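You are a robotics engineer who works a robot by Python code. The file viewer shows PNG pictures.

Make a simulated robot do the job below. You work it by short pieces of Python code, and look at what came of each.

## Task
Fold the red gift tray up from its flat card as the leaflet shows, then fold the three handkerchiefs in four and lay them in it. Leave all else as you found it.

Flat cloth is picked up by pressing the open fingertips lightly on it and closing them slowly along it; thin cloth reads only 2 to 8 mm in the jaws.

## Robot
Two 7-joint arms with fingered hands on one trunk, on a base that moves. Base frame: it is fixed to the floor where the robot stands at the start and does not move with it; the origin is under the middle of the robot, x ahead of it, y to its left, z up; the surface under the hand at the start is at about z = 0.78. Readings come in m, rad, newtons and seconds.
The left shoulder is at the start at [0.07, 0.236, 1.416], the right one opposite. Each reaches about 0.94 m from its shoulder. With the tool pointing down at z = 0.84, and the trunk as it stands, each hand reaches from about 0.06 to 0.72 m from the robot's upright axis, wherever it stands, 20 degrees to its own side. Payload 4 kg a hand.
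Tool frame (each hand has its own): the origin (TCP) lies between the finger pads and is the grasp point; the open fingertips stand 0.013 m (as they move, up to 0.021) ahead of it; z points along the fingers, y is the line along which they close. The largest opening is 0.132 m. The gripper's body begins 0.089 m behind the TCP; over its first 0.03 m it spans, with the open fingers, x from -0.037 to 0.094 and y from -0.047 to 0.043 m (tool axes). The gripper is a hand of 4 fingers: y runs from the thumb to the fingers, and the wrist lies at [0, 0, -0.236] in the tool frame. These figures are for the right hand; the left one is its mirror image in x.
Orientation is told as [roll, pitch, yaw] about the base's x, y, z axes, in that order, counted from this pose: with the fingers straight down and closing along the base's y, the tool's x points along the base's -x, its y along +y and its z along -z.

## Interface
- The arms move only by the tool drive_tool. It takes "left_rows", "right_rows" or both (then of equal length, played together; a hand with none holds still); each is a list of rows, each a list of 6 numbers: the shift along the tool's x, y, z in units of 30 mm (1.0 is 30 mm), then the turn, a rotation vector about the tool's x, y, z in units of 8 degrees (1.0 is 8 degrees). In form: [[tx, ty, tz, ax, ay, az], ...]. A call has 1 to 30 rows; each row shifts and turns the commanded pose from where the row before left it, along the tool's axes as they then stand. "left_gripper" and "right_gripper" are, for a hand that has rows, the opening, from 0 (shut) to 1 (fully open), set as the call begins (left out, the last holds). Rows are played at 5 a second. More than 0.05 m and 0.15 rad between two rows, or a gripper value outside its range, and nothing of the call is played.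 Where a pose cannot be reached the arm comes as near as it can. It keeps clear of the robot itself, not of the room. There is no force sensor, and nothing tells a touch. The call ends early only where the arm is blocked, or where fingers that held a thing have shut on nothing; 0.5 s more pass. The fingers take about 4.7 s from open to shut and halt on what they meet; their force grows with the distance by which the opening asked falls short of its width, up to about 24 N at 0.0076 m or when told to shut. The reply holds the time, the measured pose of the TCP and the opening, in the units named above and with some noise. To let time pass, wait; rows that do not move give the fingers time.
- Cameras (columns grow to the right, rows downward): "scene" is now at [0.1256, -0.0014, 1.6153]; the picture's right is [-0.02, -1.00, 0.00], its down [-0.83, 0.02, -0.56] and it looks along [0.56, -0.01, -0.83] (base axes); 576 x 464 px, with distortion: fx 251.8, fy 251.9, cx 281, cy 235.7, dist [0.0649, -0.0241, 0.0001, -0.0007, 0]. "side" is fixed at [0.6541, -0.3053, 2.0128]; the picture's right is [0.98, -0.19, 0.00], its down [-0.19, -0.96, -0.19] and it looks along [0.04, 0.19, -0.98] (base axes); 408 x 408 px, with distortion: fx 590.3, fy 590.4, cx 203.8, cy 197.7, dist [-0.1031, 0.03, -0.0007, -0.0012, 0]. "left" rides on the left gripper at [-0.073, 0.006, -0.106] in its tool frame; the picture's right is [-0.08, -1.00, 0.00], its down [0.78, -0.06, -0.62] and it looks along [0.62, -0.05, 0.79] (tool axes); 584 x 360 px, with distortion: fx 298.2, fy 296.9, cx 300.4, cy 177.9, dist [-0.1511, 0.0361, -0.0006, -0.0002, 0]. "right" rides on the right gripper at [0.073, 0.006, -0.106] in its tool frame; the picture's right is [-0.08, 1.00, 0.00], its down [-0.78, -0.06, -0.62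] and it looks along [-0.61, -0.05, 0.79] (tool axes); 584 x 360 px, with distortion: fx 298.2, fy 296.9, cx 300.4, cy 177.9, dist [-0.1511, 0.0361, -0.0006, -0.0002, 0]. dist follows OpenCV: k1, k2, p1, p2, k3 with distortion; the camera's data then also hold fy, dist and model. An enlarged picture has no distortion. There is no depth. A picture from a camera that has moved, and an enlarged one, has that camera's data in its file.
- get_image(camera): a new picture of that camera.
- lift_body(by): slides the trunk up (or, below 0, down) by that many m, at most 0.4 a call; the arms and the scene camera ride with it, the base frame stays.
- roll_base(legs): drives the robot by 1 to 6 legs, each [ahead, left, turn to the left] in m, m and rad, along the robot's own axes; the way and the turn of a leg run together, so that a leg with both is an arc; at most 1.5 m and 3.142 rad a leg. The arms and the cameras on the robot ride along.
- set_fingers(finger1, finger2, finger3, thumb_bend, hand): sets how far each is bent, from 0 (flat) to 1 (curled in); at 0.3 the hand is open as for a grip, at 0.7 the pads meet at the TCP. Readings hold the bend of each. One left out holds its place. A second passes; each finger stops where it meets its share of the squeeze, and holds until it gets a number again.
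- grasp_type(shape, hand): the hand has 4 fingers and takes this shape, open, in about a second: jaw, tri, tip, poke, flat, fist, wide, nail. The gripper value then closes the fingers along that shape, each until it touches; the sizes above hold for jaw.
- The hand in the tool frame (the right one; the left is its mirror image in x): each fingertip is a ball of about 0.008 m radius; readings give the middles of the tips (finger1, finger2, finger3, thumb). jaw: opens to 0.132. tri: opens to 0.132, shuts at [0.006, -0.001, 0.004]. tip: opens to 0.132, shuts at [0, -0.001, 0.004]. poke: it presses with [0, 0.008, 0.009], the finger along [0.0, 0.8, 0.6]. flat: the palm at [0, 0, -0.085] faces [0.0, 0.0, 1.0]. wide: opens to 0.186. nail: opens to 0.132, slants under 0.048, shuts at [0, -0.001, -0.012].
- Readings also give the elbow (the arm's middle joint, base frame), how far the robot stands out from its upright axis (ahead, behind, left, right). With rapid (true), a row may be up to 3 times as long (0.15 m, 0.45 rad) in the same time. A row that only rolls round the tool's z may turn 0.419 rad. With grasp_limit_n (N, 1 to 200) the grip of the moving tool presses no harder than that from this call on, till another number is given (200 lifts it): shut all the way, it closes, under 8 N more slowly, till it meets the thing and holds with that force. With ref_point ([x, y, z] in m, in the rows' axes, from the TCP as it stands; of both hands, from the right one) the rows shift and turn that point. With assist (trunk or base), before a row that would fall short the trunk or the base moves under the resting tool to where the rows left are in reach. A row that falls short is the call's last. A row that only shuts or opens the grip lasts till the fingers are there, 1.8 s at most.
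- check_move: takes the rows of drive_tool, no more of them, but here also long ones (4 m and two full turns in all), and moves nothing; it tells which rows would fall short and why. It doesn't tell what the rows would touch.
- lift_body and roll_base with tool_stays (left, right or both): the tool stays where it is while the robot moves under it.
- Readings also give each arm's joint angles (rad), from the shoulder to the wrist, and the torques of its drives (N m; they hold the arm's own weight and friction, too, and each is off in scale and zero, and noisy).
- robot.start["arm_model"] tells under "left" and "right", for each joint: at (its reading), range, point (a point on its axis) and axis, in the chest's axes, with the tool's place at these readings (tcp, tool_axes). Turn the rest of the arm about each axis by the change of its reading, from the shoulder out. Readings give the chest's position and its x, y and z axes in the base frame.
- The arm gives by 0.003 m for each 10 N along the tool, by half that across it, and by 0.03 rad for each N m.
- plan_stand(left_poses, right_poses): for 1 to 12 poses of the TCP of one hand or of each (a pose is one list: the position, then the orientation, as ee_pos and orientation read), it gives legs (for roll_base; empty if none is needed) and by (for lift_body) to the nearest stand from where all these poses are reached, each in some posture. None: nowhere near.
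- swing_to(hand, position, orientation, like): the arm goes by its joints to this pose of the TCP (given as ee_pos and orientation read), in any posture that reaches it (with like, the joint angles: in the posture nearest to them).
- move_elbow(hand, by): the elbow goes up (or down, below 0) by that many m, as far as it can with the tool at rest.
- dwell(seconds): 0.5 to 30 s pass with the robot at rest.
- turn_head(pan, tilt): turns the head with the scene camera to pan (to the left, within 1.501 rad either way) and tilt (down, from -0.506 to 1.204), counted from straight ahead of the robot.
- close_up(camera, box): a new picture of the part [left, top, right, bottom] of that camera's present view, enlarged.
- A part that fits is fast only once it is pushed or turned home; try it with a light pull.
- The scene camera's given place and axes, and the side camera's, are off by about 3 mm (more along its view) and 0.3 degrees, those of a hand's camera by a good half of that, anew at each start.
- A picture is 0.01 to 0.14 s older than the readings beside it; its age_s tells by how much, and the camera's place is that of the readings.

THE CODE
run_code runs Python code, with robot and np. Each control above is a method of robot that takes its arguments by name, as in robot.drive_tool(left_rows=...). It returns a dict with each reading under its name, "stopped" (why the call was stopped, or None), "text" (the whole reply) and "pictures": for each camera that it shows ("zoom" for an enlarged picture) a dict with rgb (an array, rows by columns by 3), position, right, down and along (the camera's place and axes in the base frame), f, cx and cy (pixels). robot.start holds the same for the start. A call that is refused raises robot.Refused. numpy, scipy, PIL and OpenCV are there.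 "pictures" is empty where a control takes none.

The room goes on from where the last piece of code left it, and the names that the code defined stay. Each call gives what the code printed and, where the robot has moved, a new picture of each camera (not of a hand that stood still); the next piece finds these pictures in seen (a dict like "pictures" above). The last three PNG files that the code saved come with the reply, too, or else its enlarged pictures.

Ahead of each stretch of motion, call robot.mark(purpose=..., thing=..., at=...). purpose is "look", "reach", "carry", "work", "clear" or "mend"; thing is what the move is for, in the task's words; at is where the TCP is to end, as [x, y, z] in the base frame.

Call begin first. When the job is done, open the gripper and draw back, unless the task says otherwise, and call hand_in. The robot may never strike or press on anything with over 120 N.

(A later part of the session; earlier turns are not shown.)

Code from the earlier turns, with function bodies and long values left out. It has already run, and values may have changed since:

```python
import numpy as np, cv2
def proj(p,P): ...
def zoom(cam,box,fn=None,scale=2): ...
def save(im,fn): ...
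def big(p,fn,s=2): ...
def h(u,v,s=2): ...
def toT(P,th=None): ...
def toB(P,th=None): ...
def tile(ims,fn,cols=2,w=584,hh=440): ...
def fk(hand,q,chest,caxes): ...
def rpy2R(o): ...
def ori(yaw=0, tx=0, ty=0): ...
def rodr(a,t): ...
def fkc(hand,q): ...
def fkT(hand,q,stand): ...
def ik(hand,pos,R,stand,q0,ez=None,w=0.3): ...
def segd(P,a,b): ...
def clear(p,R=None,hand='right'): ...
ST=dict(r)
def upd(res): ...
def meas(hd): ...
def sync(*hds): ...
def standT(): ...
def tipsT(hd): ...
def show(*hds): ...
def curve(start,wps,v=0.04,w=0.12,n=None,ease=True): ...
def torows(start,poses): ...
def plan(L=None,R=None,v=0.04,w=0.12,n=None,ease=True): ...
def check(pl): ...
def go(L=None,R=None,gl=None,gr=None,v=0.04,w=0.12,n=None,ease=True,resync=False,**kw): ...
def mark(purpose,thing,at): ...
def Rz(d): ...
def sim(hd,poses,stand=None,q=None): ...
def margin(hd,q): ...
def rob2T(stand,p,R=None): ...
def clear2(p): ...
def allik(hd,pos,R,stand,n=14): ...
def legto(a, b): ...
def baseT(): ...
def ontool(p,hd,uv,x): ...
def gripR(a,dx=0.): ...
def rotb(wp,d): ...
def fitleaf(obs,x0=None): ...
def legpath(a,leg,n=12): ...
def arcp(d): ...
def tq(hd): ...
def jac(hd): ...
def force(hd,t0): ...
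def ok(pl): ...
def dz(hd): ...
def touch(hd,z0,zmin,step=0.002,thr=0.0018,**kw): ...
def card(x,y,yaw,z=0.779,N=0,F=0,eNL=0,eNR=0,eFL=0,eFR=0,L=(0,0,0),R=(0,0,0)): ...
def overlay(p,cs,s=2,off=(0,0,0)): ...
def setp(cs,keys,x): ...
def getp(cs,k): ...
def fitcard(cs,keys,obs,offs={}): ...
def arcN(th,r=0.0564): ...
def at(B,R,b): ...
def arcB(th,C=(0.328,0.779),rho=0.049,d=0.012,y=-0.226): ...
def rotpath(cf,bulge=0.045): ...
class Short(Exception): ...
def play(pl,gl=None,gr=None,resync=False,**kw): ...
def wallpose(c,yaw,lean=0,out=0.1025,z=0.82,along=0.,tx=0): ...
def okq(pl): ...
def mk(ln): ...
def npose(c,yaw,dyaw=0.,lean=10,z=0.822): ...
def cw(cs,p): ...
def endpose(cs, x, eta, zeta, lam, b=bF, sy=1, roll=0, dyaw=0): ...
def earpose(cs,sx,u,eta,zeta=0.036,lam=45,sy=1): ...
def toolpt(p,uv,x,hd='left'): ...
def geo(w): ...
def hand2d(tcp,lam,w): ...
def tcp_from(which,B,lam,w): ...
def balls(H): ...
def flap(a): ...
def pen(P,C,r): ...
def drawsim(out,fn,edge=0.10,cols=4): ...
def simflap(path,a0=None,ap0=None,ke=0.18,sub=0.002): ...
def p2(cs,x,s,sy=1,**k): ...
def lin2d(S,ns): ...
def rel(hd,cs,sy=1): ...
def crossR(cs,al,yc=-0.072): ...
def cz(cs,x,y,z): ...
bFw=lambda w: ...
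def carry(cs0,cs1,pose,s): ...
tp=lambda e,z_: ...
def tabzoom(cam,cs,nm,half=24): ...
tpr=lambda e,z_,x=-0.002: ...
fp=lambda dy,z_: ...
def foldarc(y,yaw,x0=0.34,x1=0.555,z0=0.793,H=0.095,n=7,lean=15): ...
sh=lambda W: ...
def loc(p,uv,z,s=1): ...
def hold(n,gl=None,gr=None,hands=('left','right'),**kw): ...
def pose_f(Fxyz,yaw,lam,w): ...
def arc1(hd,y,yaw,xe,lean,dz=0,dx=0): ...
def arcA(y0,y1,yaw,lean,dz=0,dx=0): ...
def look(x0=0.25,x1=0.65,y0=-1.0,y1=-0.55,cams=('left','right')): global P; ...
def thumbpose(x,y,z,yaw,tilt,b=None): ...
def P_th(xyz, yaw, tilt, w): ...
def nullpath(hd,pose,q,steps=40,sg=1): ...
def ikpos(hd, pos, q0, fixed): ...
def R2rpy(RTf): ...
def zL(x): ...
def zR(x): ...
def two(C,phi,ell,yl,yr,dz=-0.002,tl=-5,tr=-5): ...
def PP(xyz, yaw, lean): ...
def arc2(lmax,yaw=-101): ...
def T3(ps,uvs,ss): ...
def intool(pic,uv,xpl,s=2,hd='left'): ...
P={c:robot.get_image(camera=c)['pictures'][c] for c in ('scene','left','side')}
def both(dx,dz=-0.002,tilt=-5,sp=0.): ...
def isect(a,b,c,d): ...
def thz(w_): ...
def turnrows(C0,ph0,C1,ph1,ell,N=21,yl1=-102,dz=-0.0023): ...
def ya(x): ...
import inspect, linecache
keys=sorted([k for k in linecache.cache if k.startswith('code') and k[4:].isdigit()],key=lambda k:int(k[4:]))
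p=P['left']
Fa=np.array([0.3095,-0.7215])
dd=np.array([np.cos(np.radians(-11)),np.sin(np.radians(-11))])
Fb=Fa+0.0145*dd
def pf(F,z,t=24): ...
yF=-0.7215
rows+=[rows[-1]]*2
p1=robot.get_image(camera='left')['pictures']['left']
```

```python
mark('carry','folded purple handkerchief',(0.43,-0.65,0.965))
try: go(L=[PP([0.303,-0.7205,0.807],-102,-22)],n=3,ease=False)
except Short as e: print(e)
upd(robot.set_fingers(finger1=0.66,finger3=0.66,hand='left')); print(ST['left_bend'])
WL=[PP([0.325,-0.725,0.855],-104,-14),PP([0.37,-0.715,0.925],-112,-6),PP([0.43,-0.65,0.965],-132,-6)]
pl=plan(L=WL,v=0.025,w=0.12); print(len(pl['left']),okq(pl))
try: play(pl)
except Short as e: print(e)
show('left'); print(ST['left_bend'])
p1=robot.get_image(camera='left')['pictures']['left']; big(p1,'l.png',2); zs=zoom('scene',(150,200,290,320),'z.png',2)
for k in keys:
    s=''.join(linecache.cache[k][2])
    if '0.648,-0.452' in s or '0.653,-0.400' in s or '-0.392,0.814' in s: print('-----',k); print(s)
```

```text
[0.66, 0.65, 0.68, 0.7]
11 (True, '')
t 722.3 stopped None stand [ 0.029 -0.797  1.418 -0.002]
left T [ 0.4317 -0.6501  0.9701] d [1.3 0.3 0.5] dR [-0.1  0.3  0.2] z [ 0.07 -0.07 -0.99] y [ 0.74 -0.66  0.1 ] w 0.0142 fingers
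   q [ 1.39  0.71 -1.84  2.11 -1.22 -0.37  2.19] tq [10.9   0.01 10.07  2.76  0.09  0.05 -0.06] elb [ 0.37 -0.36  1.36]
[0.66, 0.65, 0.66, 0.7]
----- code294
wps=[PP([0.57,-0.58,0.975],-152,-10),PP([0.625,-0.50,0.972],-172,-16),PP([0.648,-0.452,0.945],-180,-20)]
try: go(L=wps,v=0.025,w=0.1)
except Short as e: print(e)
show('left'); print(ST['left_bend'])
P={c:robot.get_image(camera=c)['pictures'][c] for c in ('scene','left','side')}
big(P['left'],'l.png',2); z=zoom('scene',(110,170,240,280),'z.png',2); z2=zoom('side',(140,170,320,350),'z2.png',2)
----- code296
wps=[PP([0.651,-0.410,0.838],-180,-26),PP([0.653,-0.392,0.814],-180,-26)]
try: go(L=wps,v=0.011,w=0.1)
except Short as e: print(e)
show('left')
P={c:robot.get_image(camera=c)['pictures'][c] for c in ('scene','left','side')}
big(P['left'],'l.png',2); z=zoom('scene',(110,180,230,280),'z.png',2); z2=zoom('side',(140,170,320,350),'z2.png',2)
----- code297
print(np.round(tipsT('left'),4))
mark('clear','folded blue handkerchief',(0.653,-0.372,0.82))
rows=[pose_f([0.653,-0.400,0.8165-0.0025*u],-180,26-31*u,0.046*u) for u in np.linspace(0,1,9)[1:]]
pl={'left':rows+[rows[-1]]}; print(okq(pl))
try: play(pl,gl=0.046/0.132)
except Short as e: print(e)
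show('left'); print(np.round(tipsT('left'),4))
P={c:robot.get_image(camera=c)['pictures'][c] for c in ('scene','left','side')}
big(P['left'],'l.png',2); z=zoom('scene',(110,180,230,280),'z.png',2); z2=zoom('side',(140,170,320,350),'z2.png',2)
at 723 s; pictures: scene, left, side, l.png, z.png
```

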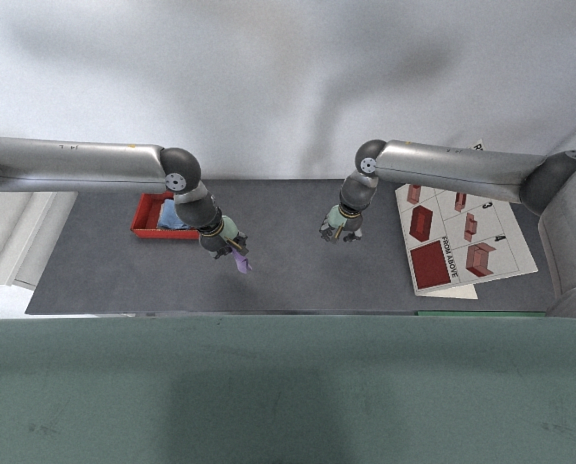

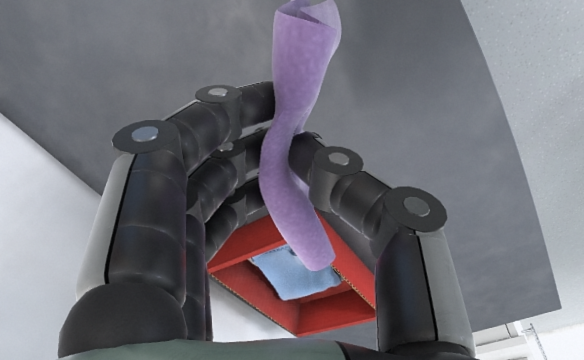

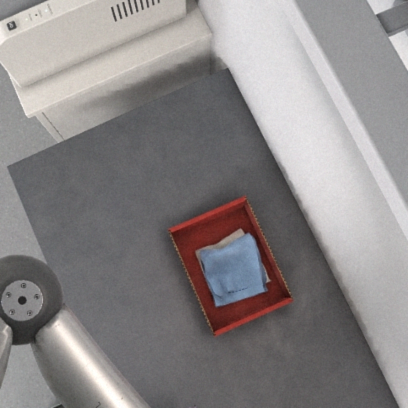

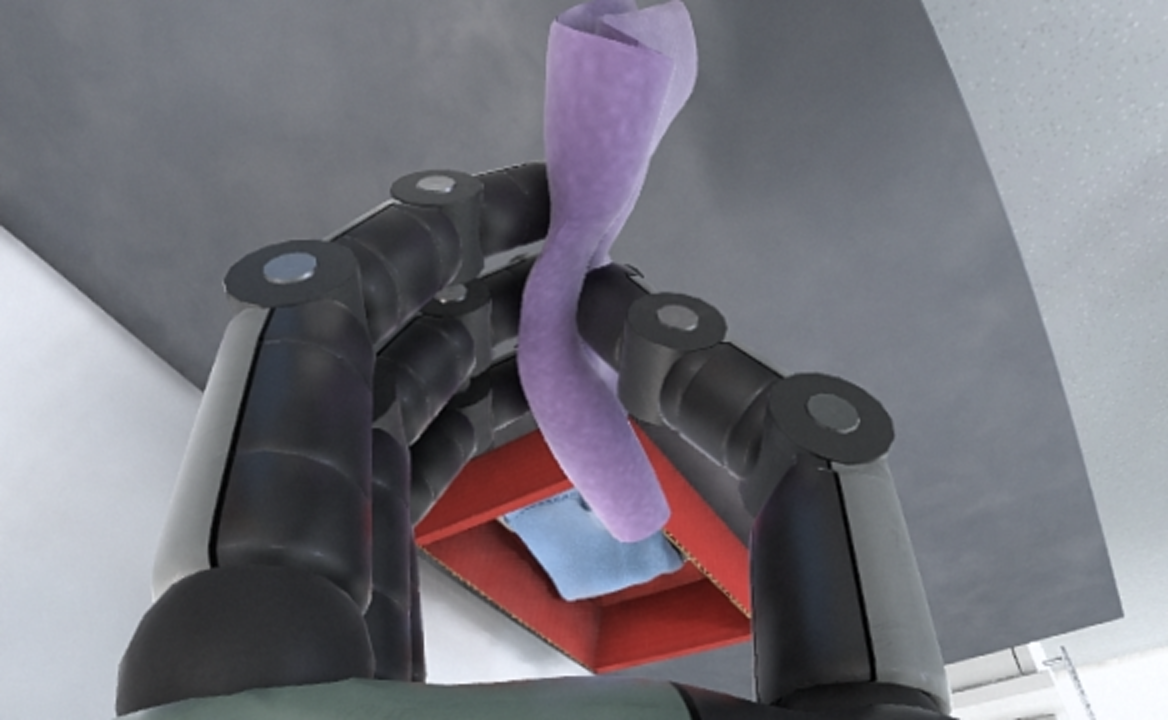

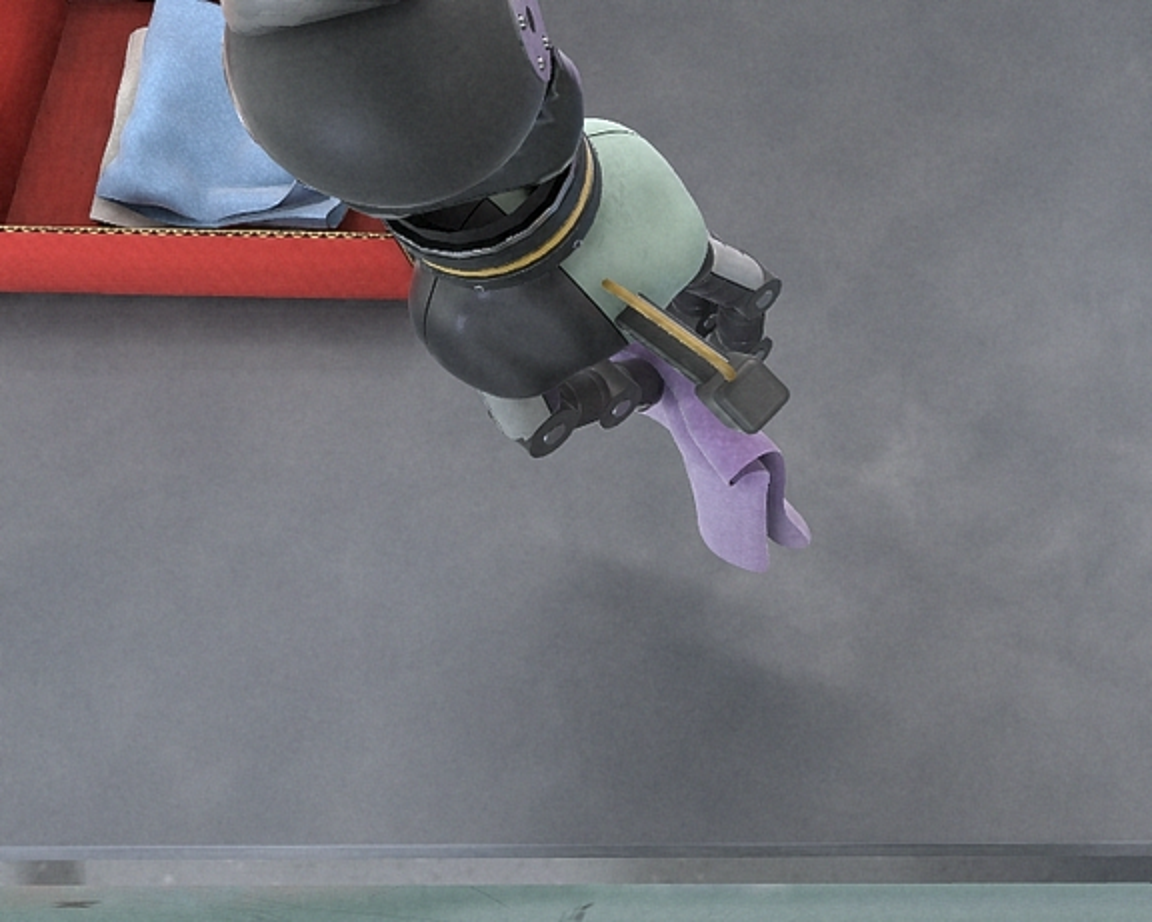

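```python
show()
st=standT(); print(st)
mark('carry','folded purple handkerchief',(0.648,-0.452,0.95))
upd(robot.roll_base(legs=[legto((st[0],st[1],st[3]),(0.11,-0.797,0.0))])); sync(); print(ST['stopped'],standT())
wps=[PP([0.57,-0.58,0.978],-152,-10),PP([0.625,-0.50,0.975],-172,-16),PP([0.648,-0.455,0.950],-180,-20)]
try: go(L=wps,v=0.025,w=0.1)
except Short as e: print(e)
show('left'); print(ST['left_bend'])
P={c:robot.get_image(camera=c)['pictures'][c] for c in ('scene','left','side')}
big(P['left'],'l.png',2); z=zoom('scene',(110,170,240,280),'z.png',2); z2=zoom('side',(140,170,320,350),'z2.png',2)
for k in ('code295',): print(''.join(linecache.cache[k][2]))
```

```text
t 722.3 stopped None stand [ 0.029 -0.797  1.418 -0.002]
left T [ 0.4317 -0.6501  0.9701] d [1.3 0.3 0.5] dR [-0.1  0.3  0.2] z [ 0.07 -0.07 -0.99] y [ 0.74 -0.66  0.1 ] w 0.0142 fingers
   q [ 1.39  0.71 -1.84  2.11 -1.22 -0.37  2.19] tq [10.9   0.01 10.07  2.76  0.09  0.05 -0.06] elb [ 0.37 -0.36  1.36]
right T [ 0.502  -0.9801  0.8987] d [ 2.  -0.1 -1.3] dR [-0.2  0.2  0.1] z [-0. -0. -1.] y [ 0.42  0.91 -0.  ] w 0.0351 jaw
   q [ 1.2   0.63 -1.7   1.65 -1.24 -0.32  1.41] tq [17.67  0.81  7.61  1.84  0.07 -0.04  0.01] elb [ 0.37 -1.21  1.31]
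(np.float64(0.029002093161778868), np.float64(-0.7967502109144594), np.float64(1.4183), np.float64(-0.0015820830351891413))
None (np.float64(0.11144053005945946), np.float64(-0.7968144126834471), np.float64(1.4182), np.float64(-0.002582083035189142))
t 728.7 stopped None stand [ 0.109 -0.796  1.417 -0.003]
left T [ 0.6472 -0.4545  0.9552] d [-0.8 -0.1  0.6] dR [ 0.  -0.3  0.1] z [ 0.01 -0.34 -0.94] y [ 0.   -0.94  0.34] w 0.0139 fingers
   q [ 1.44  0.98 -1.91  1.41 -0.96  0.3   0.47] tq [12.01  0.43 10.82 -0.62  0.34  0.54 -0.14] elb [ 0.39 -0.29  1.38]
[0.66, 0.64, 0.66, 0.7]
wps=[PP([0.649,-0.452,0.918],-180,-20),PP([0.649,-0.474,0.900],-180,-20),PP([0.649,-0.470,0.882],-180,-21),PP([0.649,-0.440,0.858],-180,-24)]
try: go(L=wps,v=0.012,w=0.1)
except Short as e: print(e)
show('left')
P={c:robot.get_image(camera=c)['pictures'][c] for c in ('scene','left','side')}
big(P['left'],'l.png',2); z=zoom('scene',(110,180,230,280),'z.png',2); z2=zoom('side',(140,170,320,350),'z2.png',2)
at 729 s; pictures: scene, right, left, side, l.png, z.png, z2.png
```

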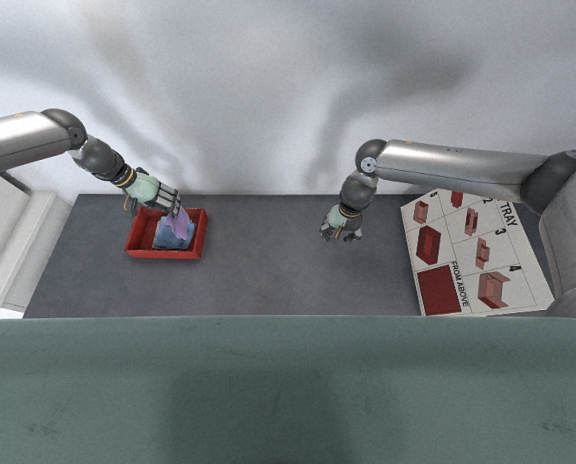

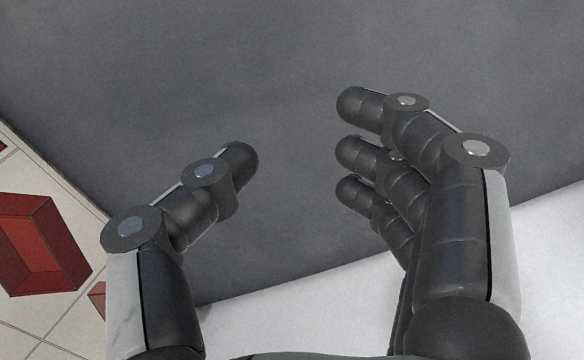

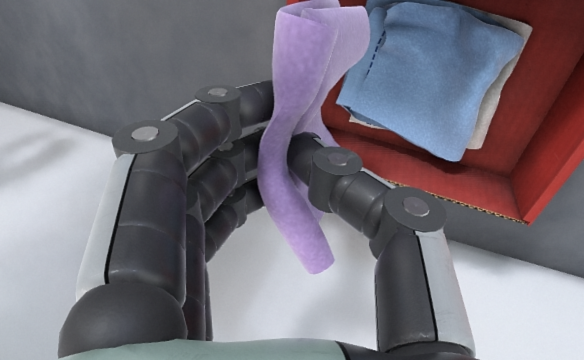

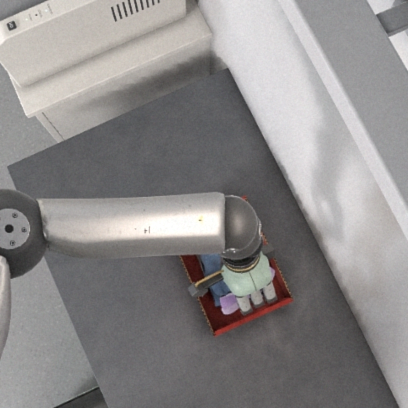

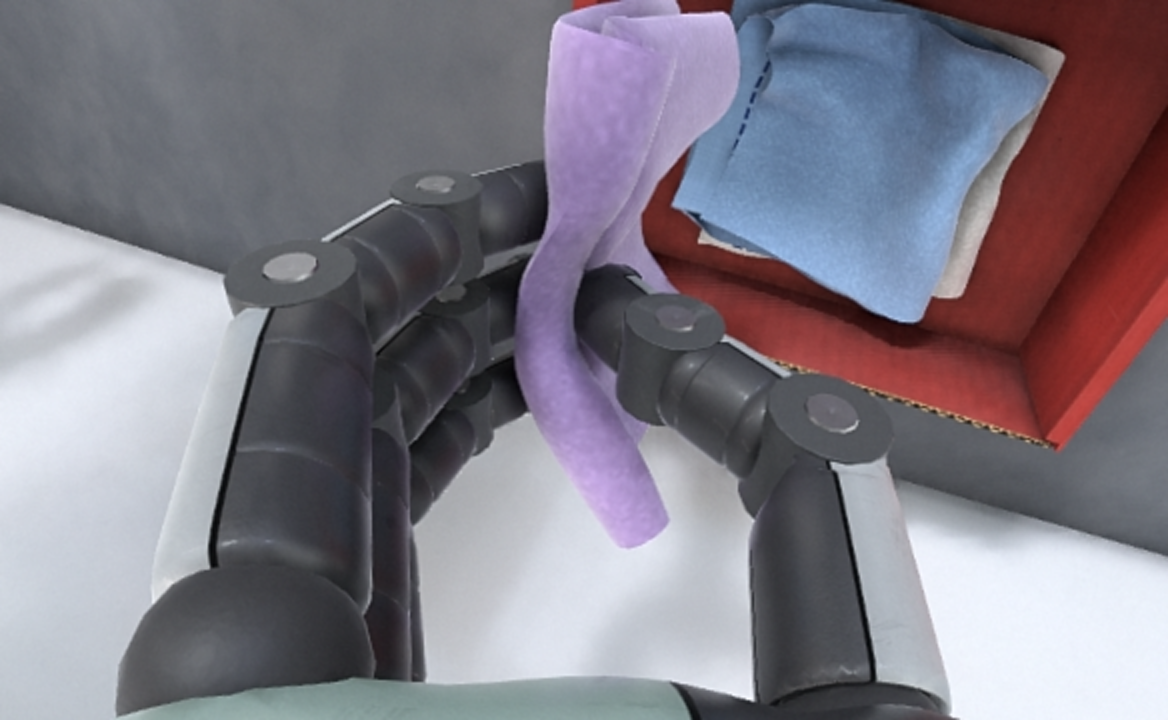

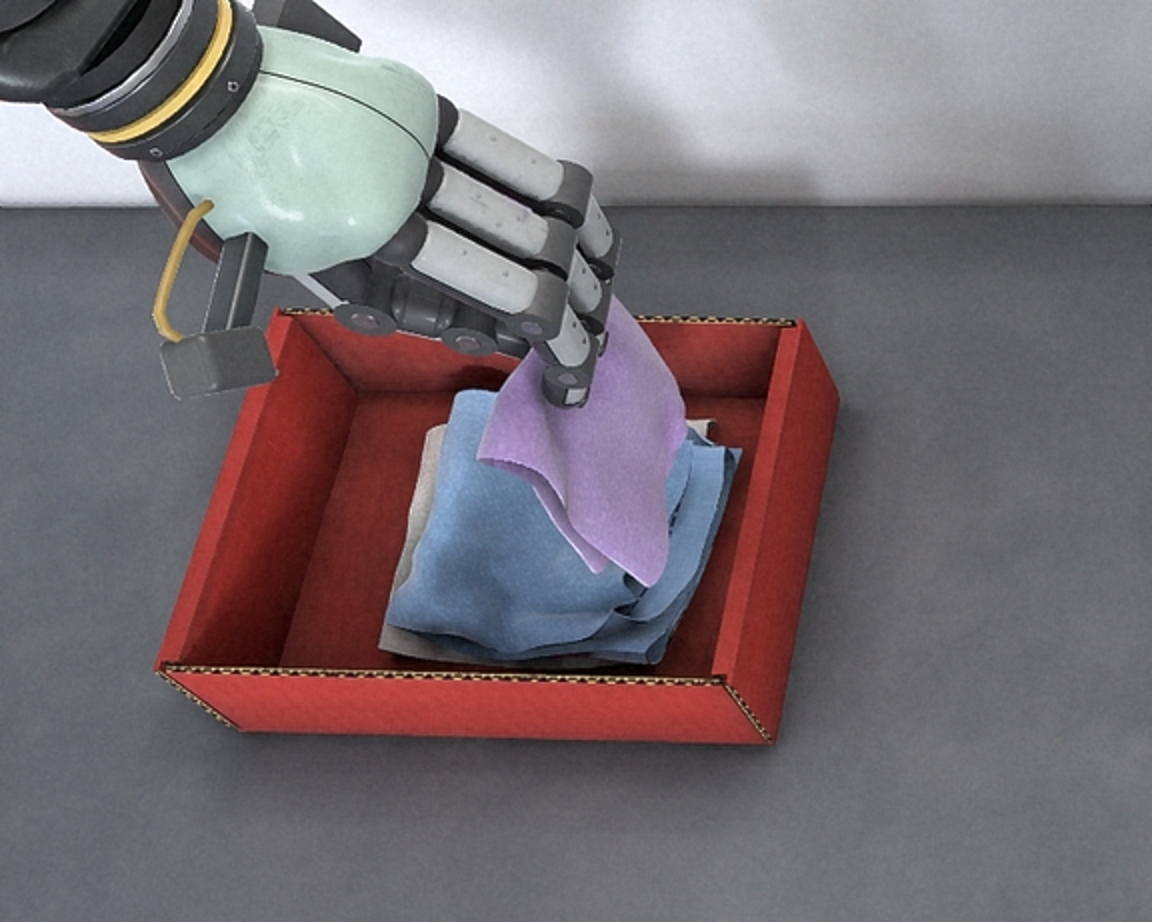

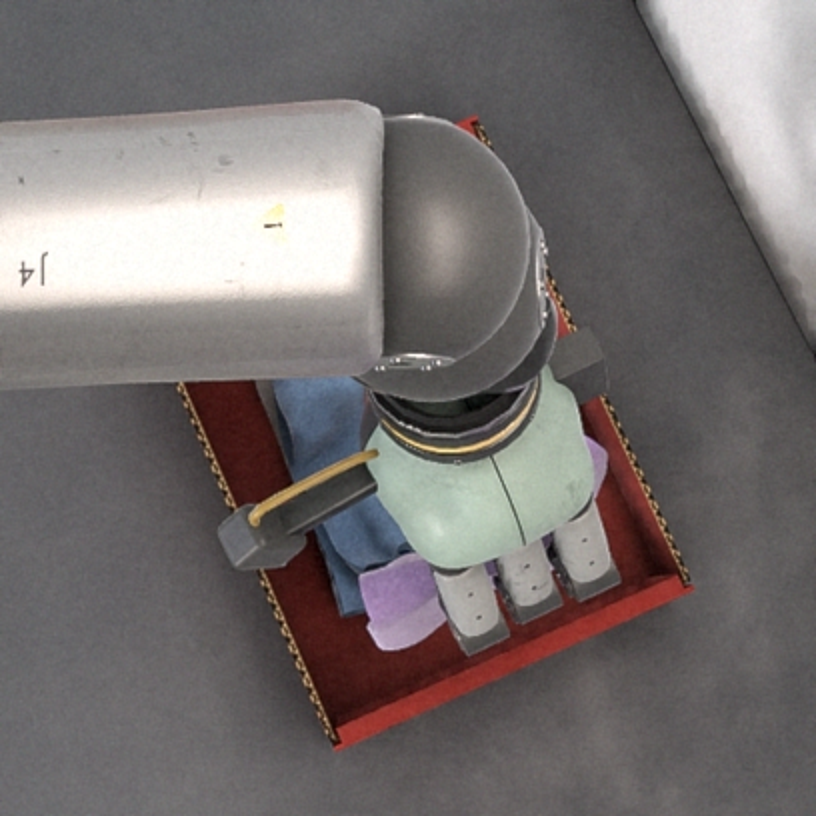

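```python
print(np.round(T3([z,P['left']],[(603,572),(735,22)],[2,2])[0] if False else 0,4))
wps=[PP([0.647,-0.455,0.922],-180,-20),PP([0.647,-0.472,0.905],-180,-20),PP([0.647,-0.468,0.888],-180,-21),PP([0.647,-0.440,0.866],-180,-24)]
mark('carry','folded purple handkerchief',(0.65,-0.392,0.824))
try: go(L=wps,v=0.012,w=0.1)
except Short as e: print(e)
show('left')
P={c:robot.get_image(camera=c)['pictures'][c] for c in ('scene','left','side')}
big(P['left'],'l.png',2); z=zoom('scene',(110,180,230,280),'z.png',2); z2=zoom('side',(140,170,320,350),'z2.png',2)
```

```text
0
t 731.8 stopped None stand [ 0.109 -0.796  1.418 -0.003]
left T [ 0.6466 -0.4393  0.8707] d [-0.4 -0.2  0.2] dR [-0.  -0.1  0.1] z [ 0.   -0.41 -0.91] y [ 0.   -0.91  0.41] w 0.0139 fingers
   q [ 1.26  0.87 -1.94  1.14 -0.78  0.45  0.36] tq [12.92  2.41  9.1  -1.54  0.21  0.56 -0.15] elb [ 0.4  -0.31  1.33]
at 732 s; pictures: scene, left, side, l.png, z.png, z2.png
```

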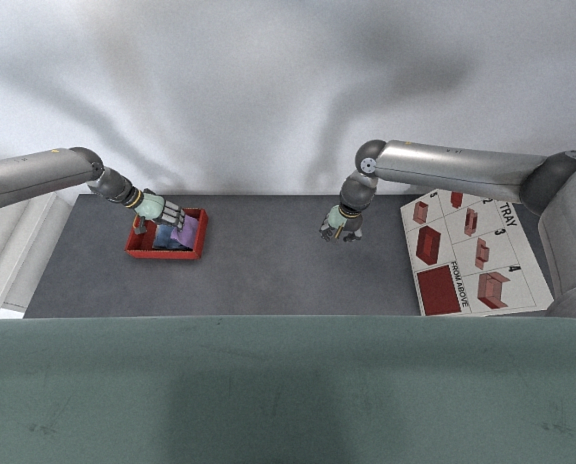

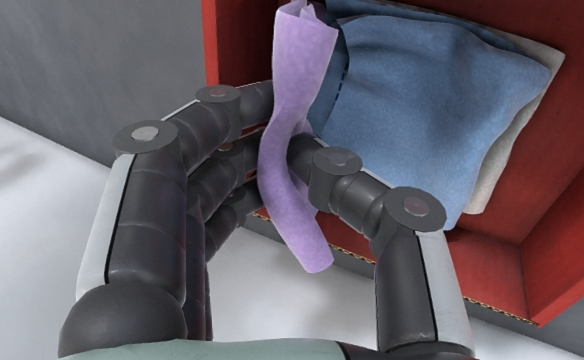

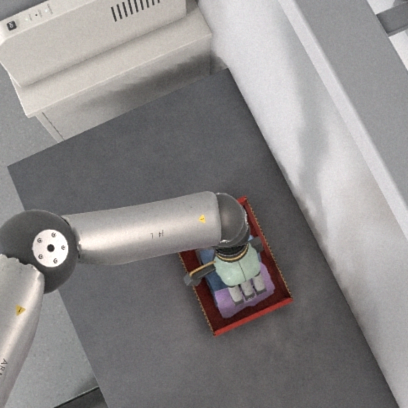

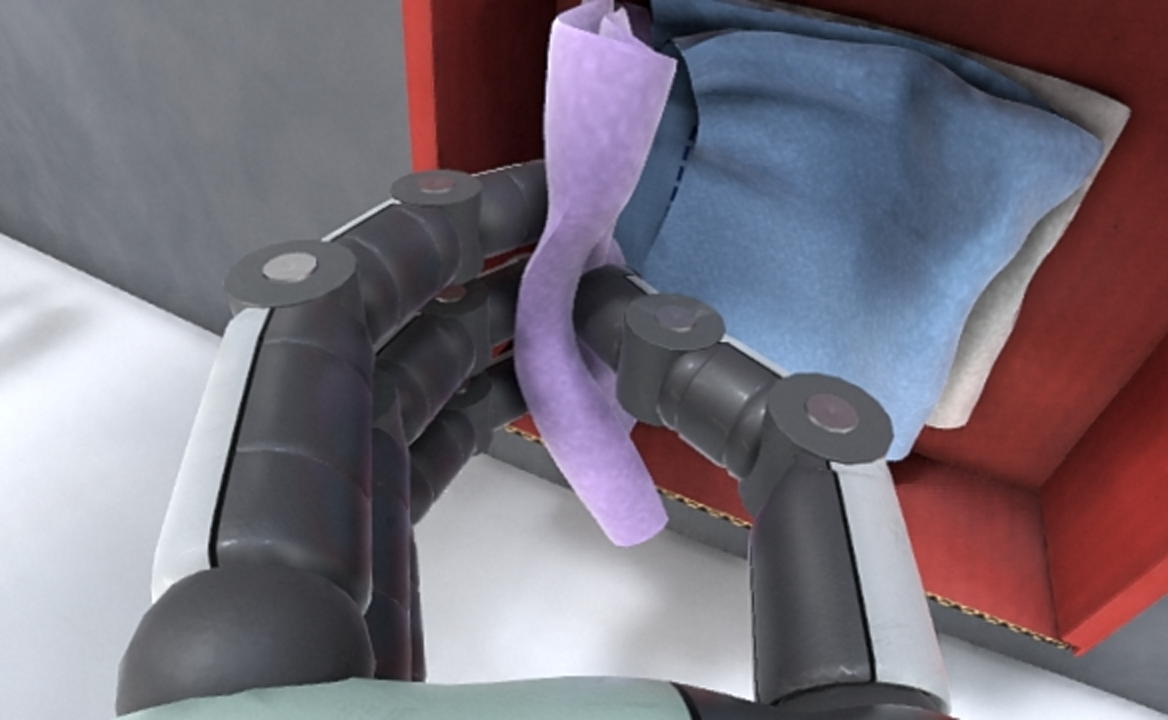

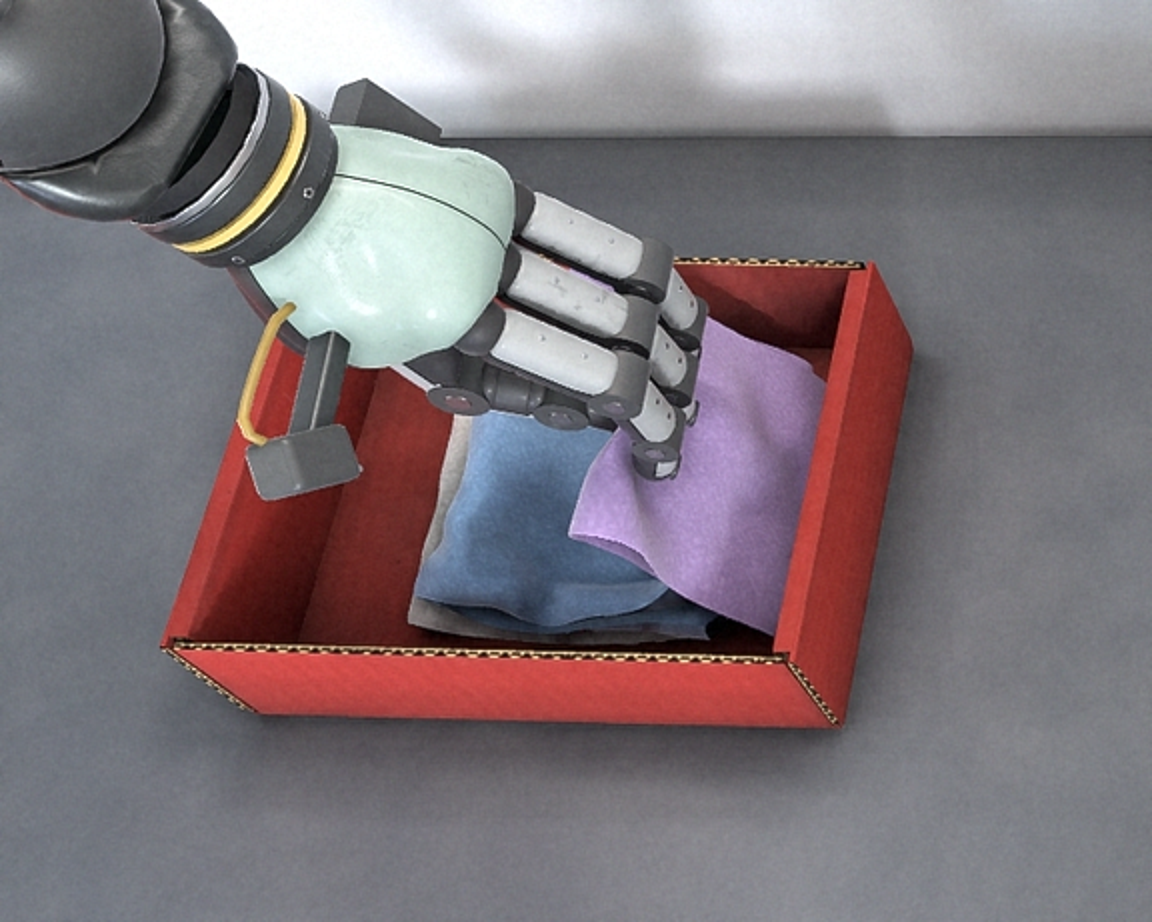

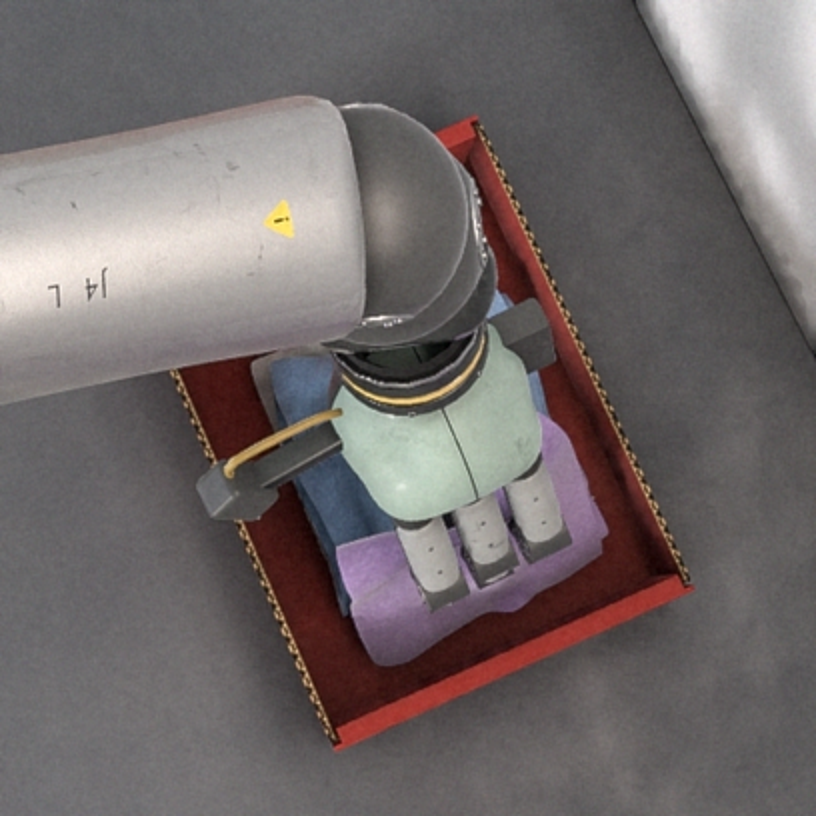

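```python
wps=[PP([0.649,-0.410,0.845],-180,-26),PP([0.651,-0.388,0.821],-180,-26)]
try: go(L=wps,v=0.011,w=0.1)
except Short as e: print(e)
show('left'); print(np.round(tipsT('left'),4))
P={c:robot.get_image(camera=c)['pictures'][c] for c in ('scene','left','side')}
big(P['left'],'l.png',2); z=zoom('scene',(110,180,230,280),'z.png',2); z2=zoom('side',(140,170,320,350),'z2.png',2)
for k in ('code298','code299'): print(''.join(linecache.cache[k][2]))
```

```text
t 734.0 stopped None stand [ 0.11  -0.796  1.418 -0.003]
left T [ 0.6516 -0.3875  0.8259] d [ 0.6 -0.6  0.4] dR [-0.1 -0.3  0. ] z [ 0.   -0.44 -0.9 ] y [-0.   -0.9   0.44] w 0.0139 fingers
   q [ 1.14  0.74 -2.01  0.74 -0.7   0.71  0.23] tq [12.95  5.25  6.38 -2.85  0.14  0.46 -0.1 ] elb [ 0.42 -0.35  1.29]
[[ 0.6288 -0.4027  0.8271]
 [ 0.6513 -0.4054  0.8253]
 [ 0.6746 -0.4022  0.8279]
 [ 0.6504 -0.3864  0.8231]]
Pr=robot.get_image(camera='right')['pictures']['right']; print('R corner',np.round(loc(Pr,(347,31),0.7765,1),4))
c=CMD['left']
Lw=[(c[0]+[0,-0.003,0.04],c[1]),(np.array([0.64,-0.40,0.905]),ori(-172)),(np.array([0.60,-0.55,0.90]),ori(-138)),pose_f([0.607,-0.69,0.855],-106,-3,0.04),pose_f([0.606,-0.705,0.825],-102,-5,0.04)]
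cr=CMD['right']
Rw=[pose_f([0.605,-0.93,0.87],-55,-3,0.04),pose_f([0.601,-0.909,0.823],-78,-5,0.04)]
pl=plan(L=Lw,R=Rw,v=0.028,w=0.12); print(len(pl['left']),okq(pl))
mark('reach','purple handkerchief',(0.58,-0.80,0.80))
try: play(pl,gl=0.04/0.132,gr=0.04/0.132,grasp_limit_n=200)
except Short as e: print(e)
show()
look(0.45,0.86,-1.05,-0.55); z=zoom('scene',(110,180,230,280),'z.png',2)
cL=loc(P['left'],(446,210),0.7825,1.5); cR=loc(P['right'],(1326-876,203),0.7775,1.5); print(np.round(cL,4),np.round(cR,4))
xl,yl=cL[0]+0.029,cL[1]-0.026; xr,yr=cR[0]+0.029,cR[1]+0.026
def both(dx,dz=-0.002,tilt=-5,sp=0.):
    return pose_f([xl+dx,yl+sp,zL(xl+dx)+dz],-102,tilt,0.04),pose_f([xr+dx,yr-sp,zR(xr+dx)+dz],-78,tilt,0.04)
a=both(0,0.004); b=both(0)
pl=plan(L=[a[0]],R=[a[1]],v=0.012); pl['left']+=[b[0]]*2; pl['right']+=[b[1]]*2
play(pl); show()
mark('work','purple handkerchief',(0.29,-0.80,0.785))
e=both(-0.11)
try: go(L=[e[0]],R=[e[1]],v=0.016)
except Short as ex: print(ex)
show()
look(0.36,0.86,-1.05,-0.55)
at 734 s; pictures: scene, left, side, l.png, z.png, z2.png
```

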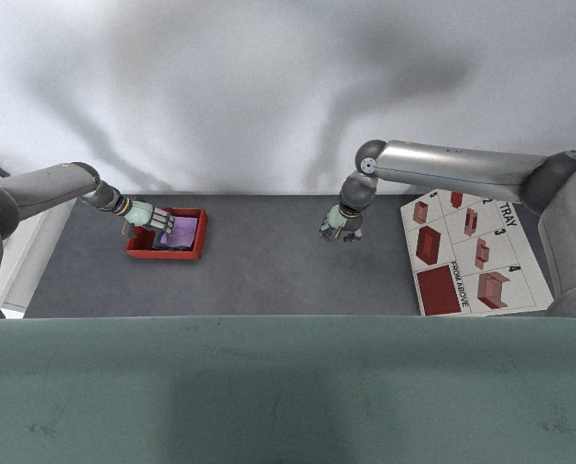

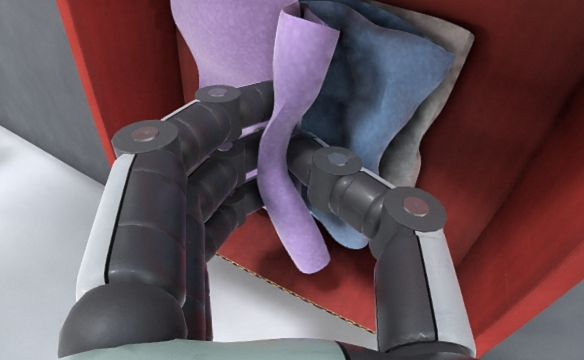

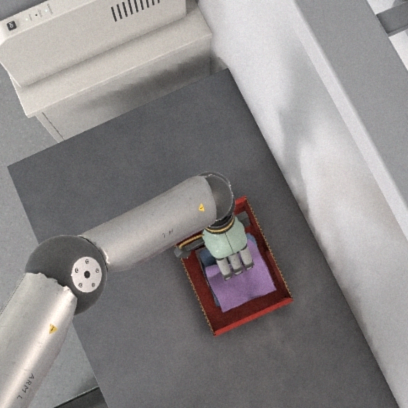

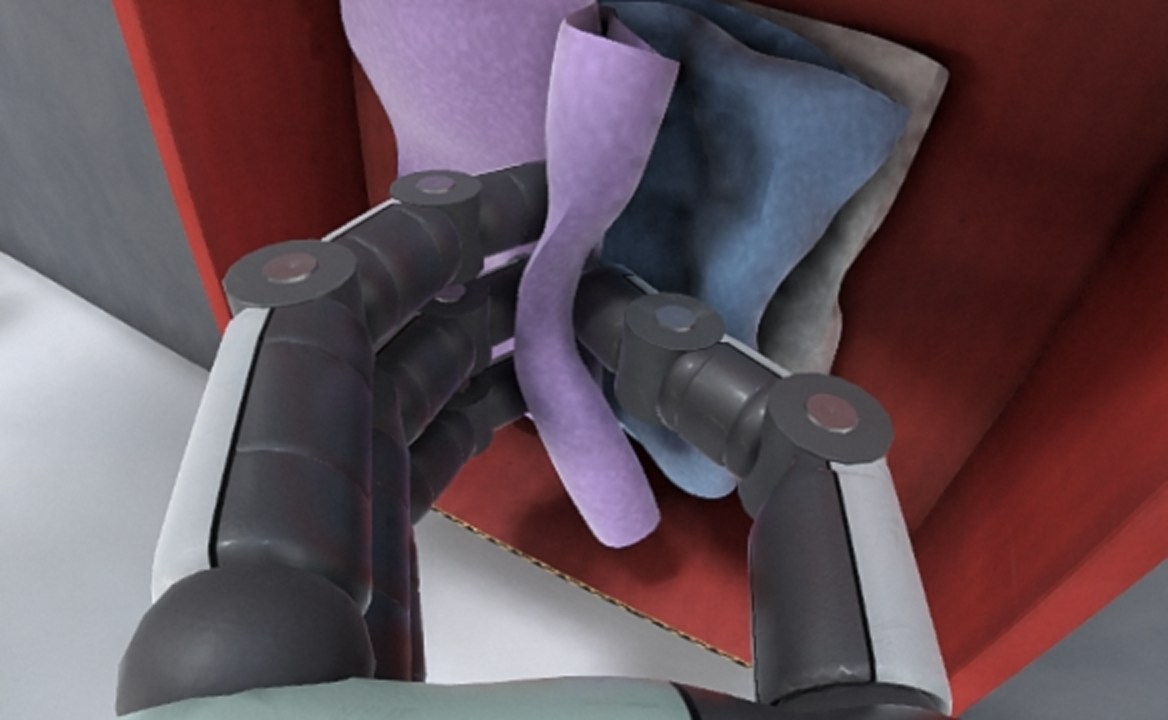

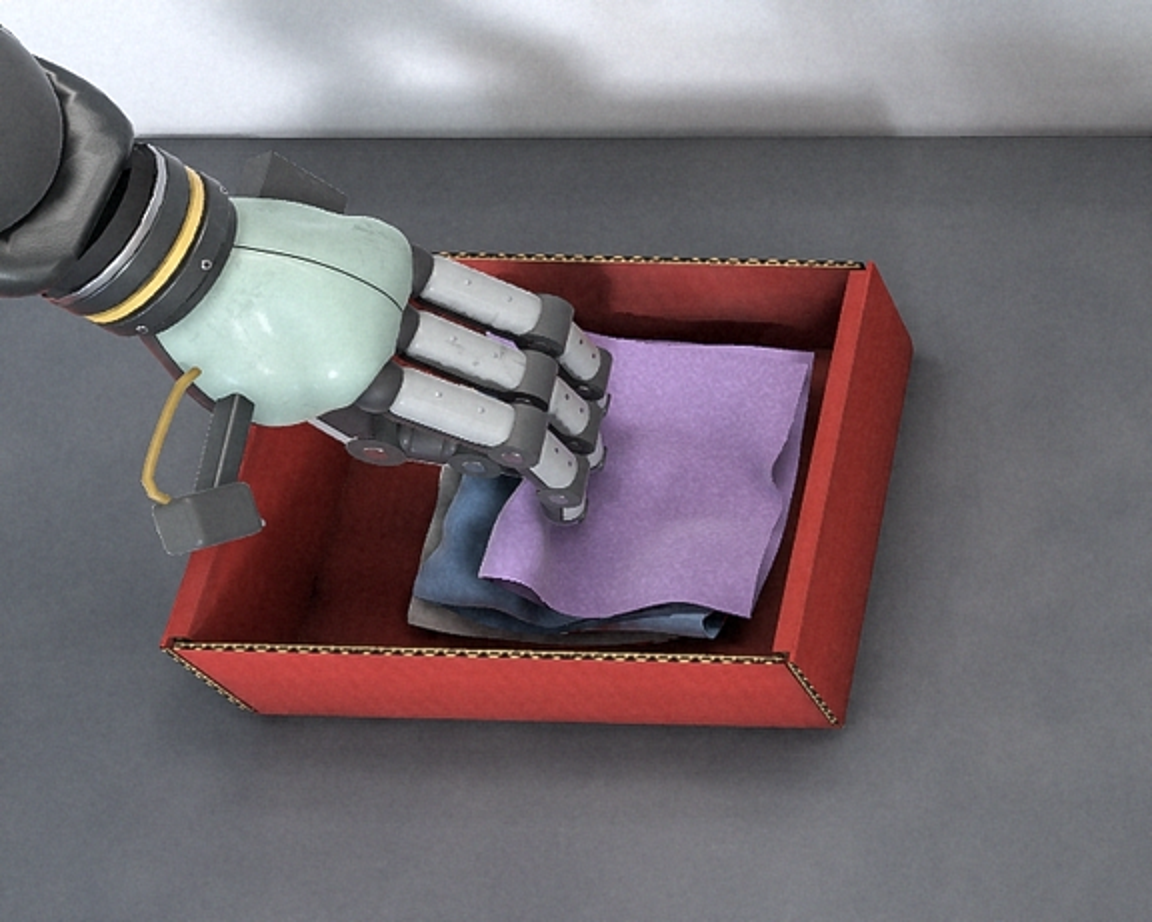

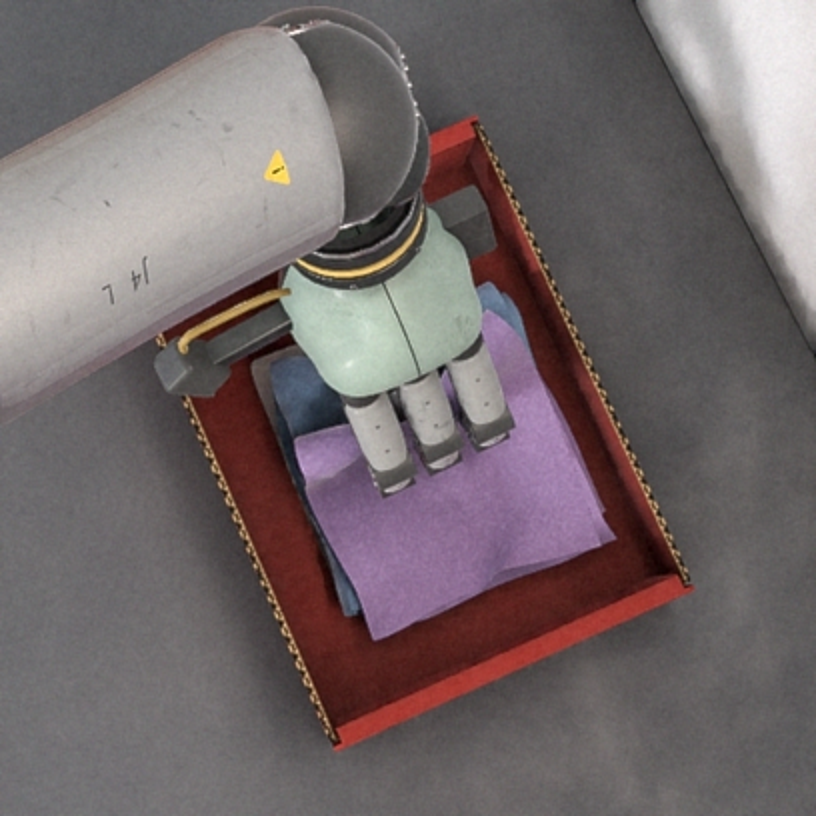

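```python
mark('clear','folded purple handkerchief',(0.652,-0.370,0.825))
rows=[pose_f([0.6515,-0.398,0.8235-0.0035*u],-180,26-31*u,0.046*u) for u in np.linspace(0,1,9)[1:]]
pl={'left':rows+[rows[-1]]}; print(okq(pl))
try: play(pl,gl=0.046/0.132)
except Short as e: print(e)
show('left'); print(np.round(tipsT('left'),4))
P={c:robot.get_image(camera=c)['pictures'][c] for c in ('scene','left','side')}
big(P['left'],'l.png',2); z=zoom('scene',(110,180,230,280),'z.png',2); z2=zoom('side',(140,170,320,350),'z2.png',2)
```

```text
(True, '')
t 736.0 stopped None stand [ 0.11  -0.796  1.418 -0.003]
left T [ 0.6506 -0.3683  0.8279] d [-0.9 -0.3  0.3] dR [0.1 0.1 0. ] z [-0.    0.09 -1.  ] y [-0.   -1.   -0.09] w 0.0461 jaw
   q [ 1.29  0.73 -2.09  1.1  -0.88  0.02  0.46] tq [13.56  1.89  7.67 -2.34 -0.17  0.02 -0.08] elb [ 0.44 -0.35  1.33]
[[ 0.6279 -0.3982  0.8198]
 [ 0.6512 -0.3979  0.8199]
 [ 0.6747 -0.3981  0.82  ]
 [ 0.6504 -0.3347  0.828 ]]
at 736 s; pictures: scene, left, side, l.png, z.png, z2.png
```

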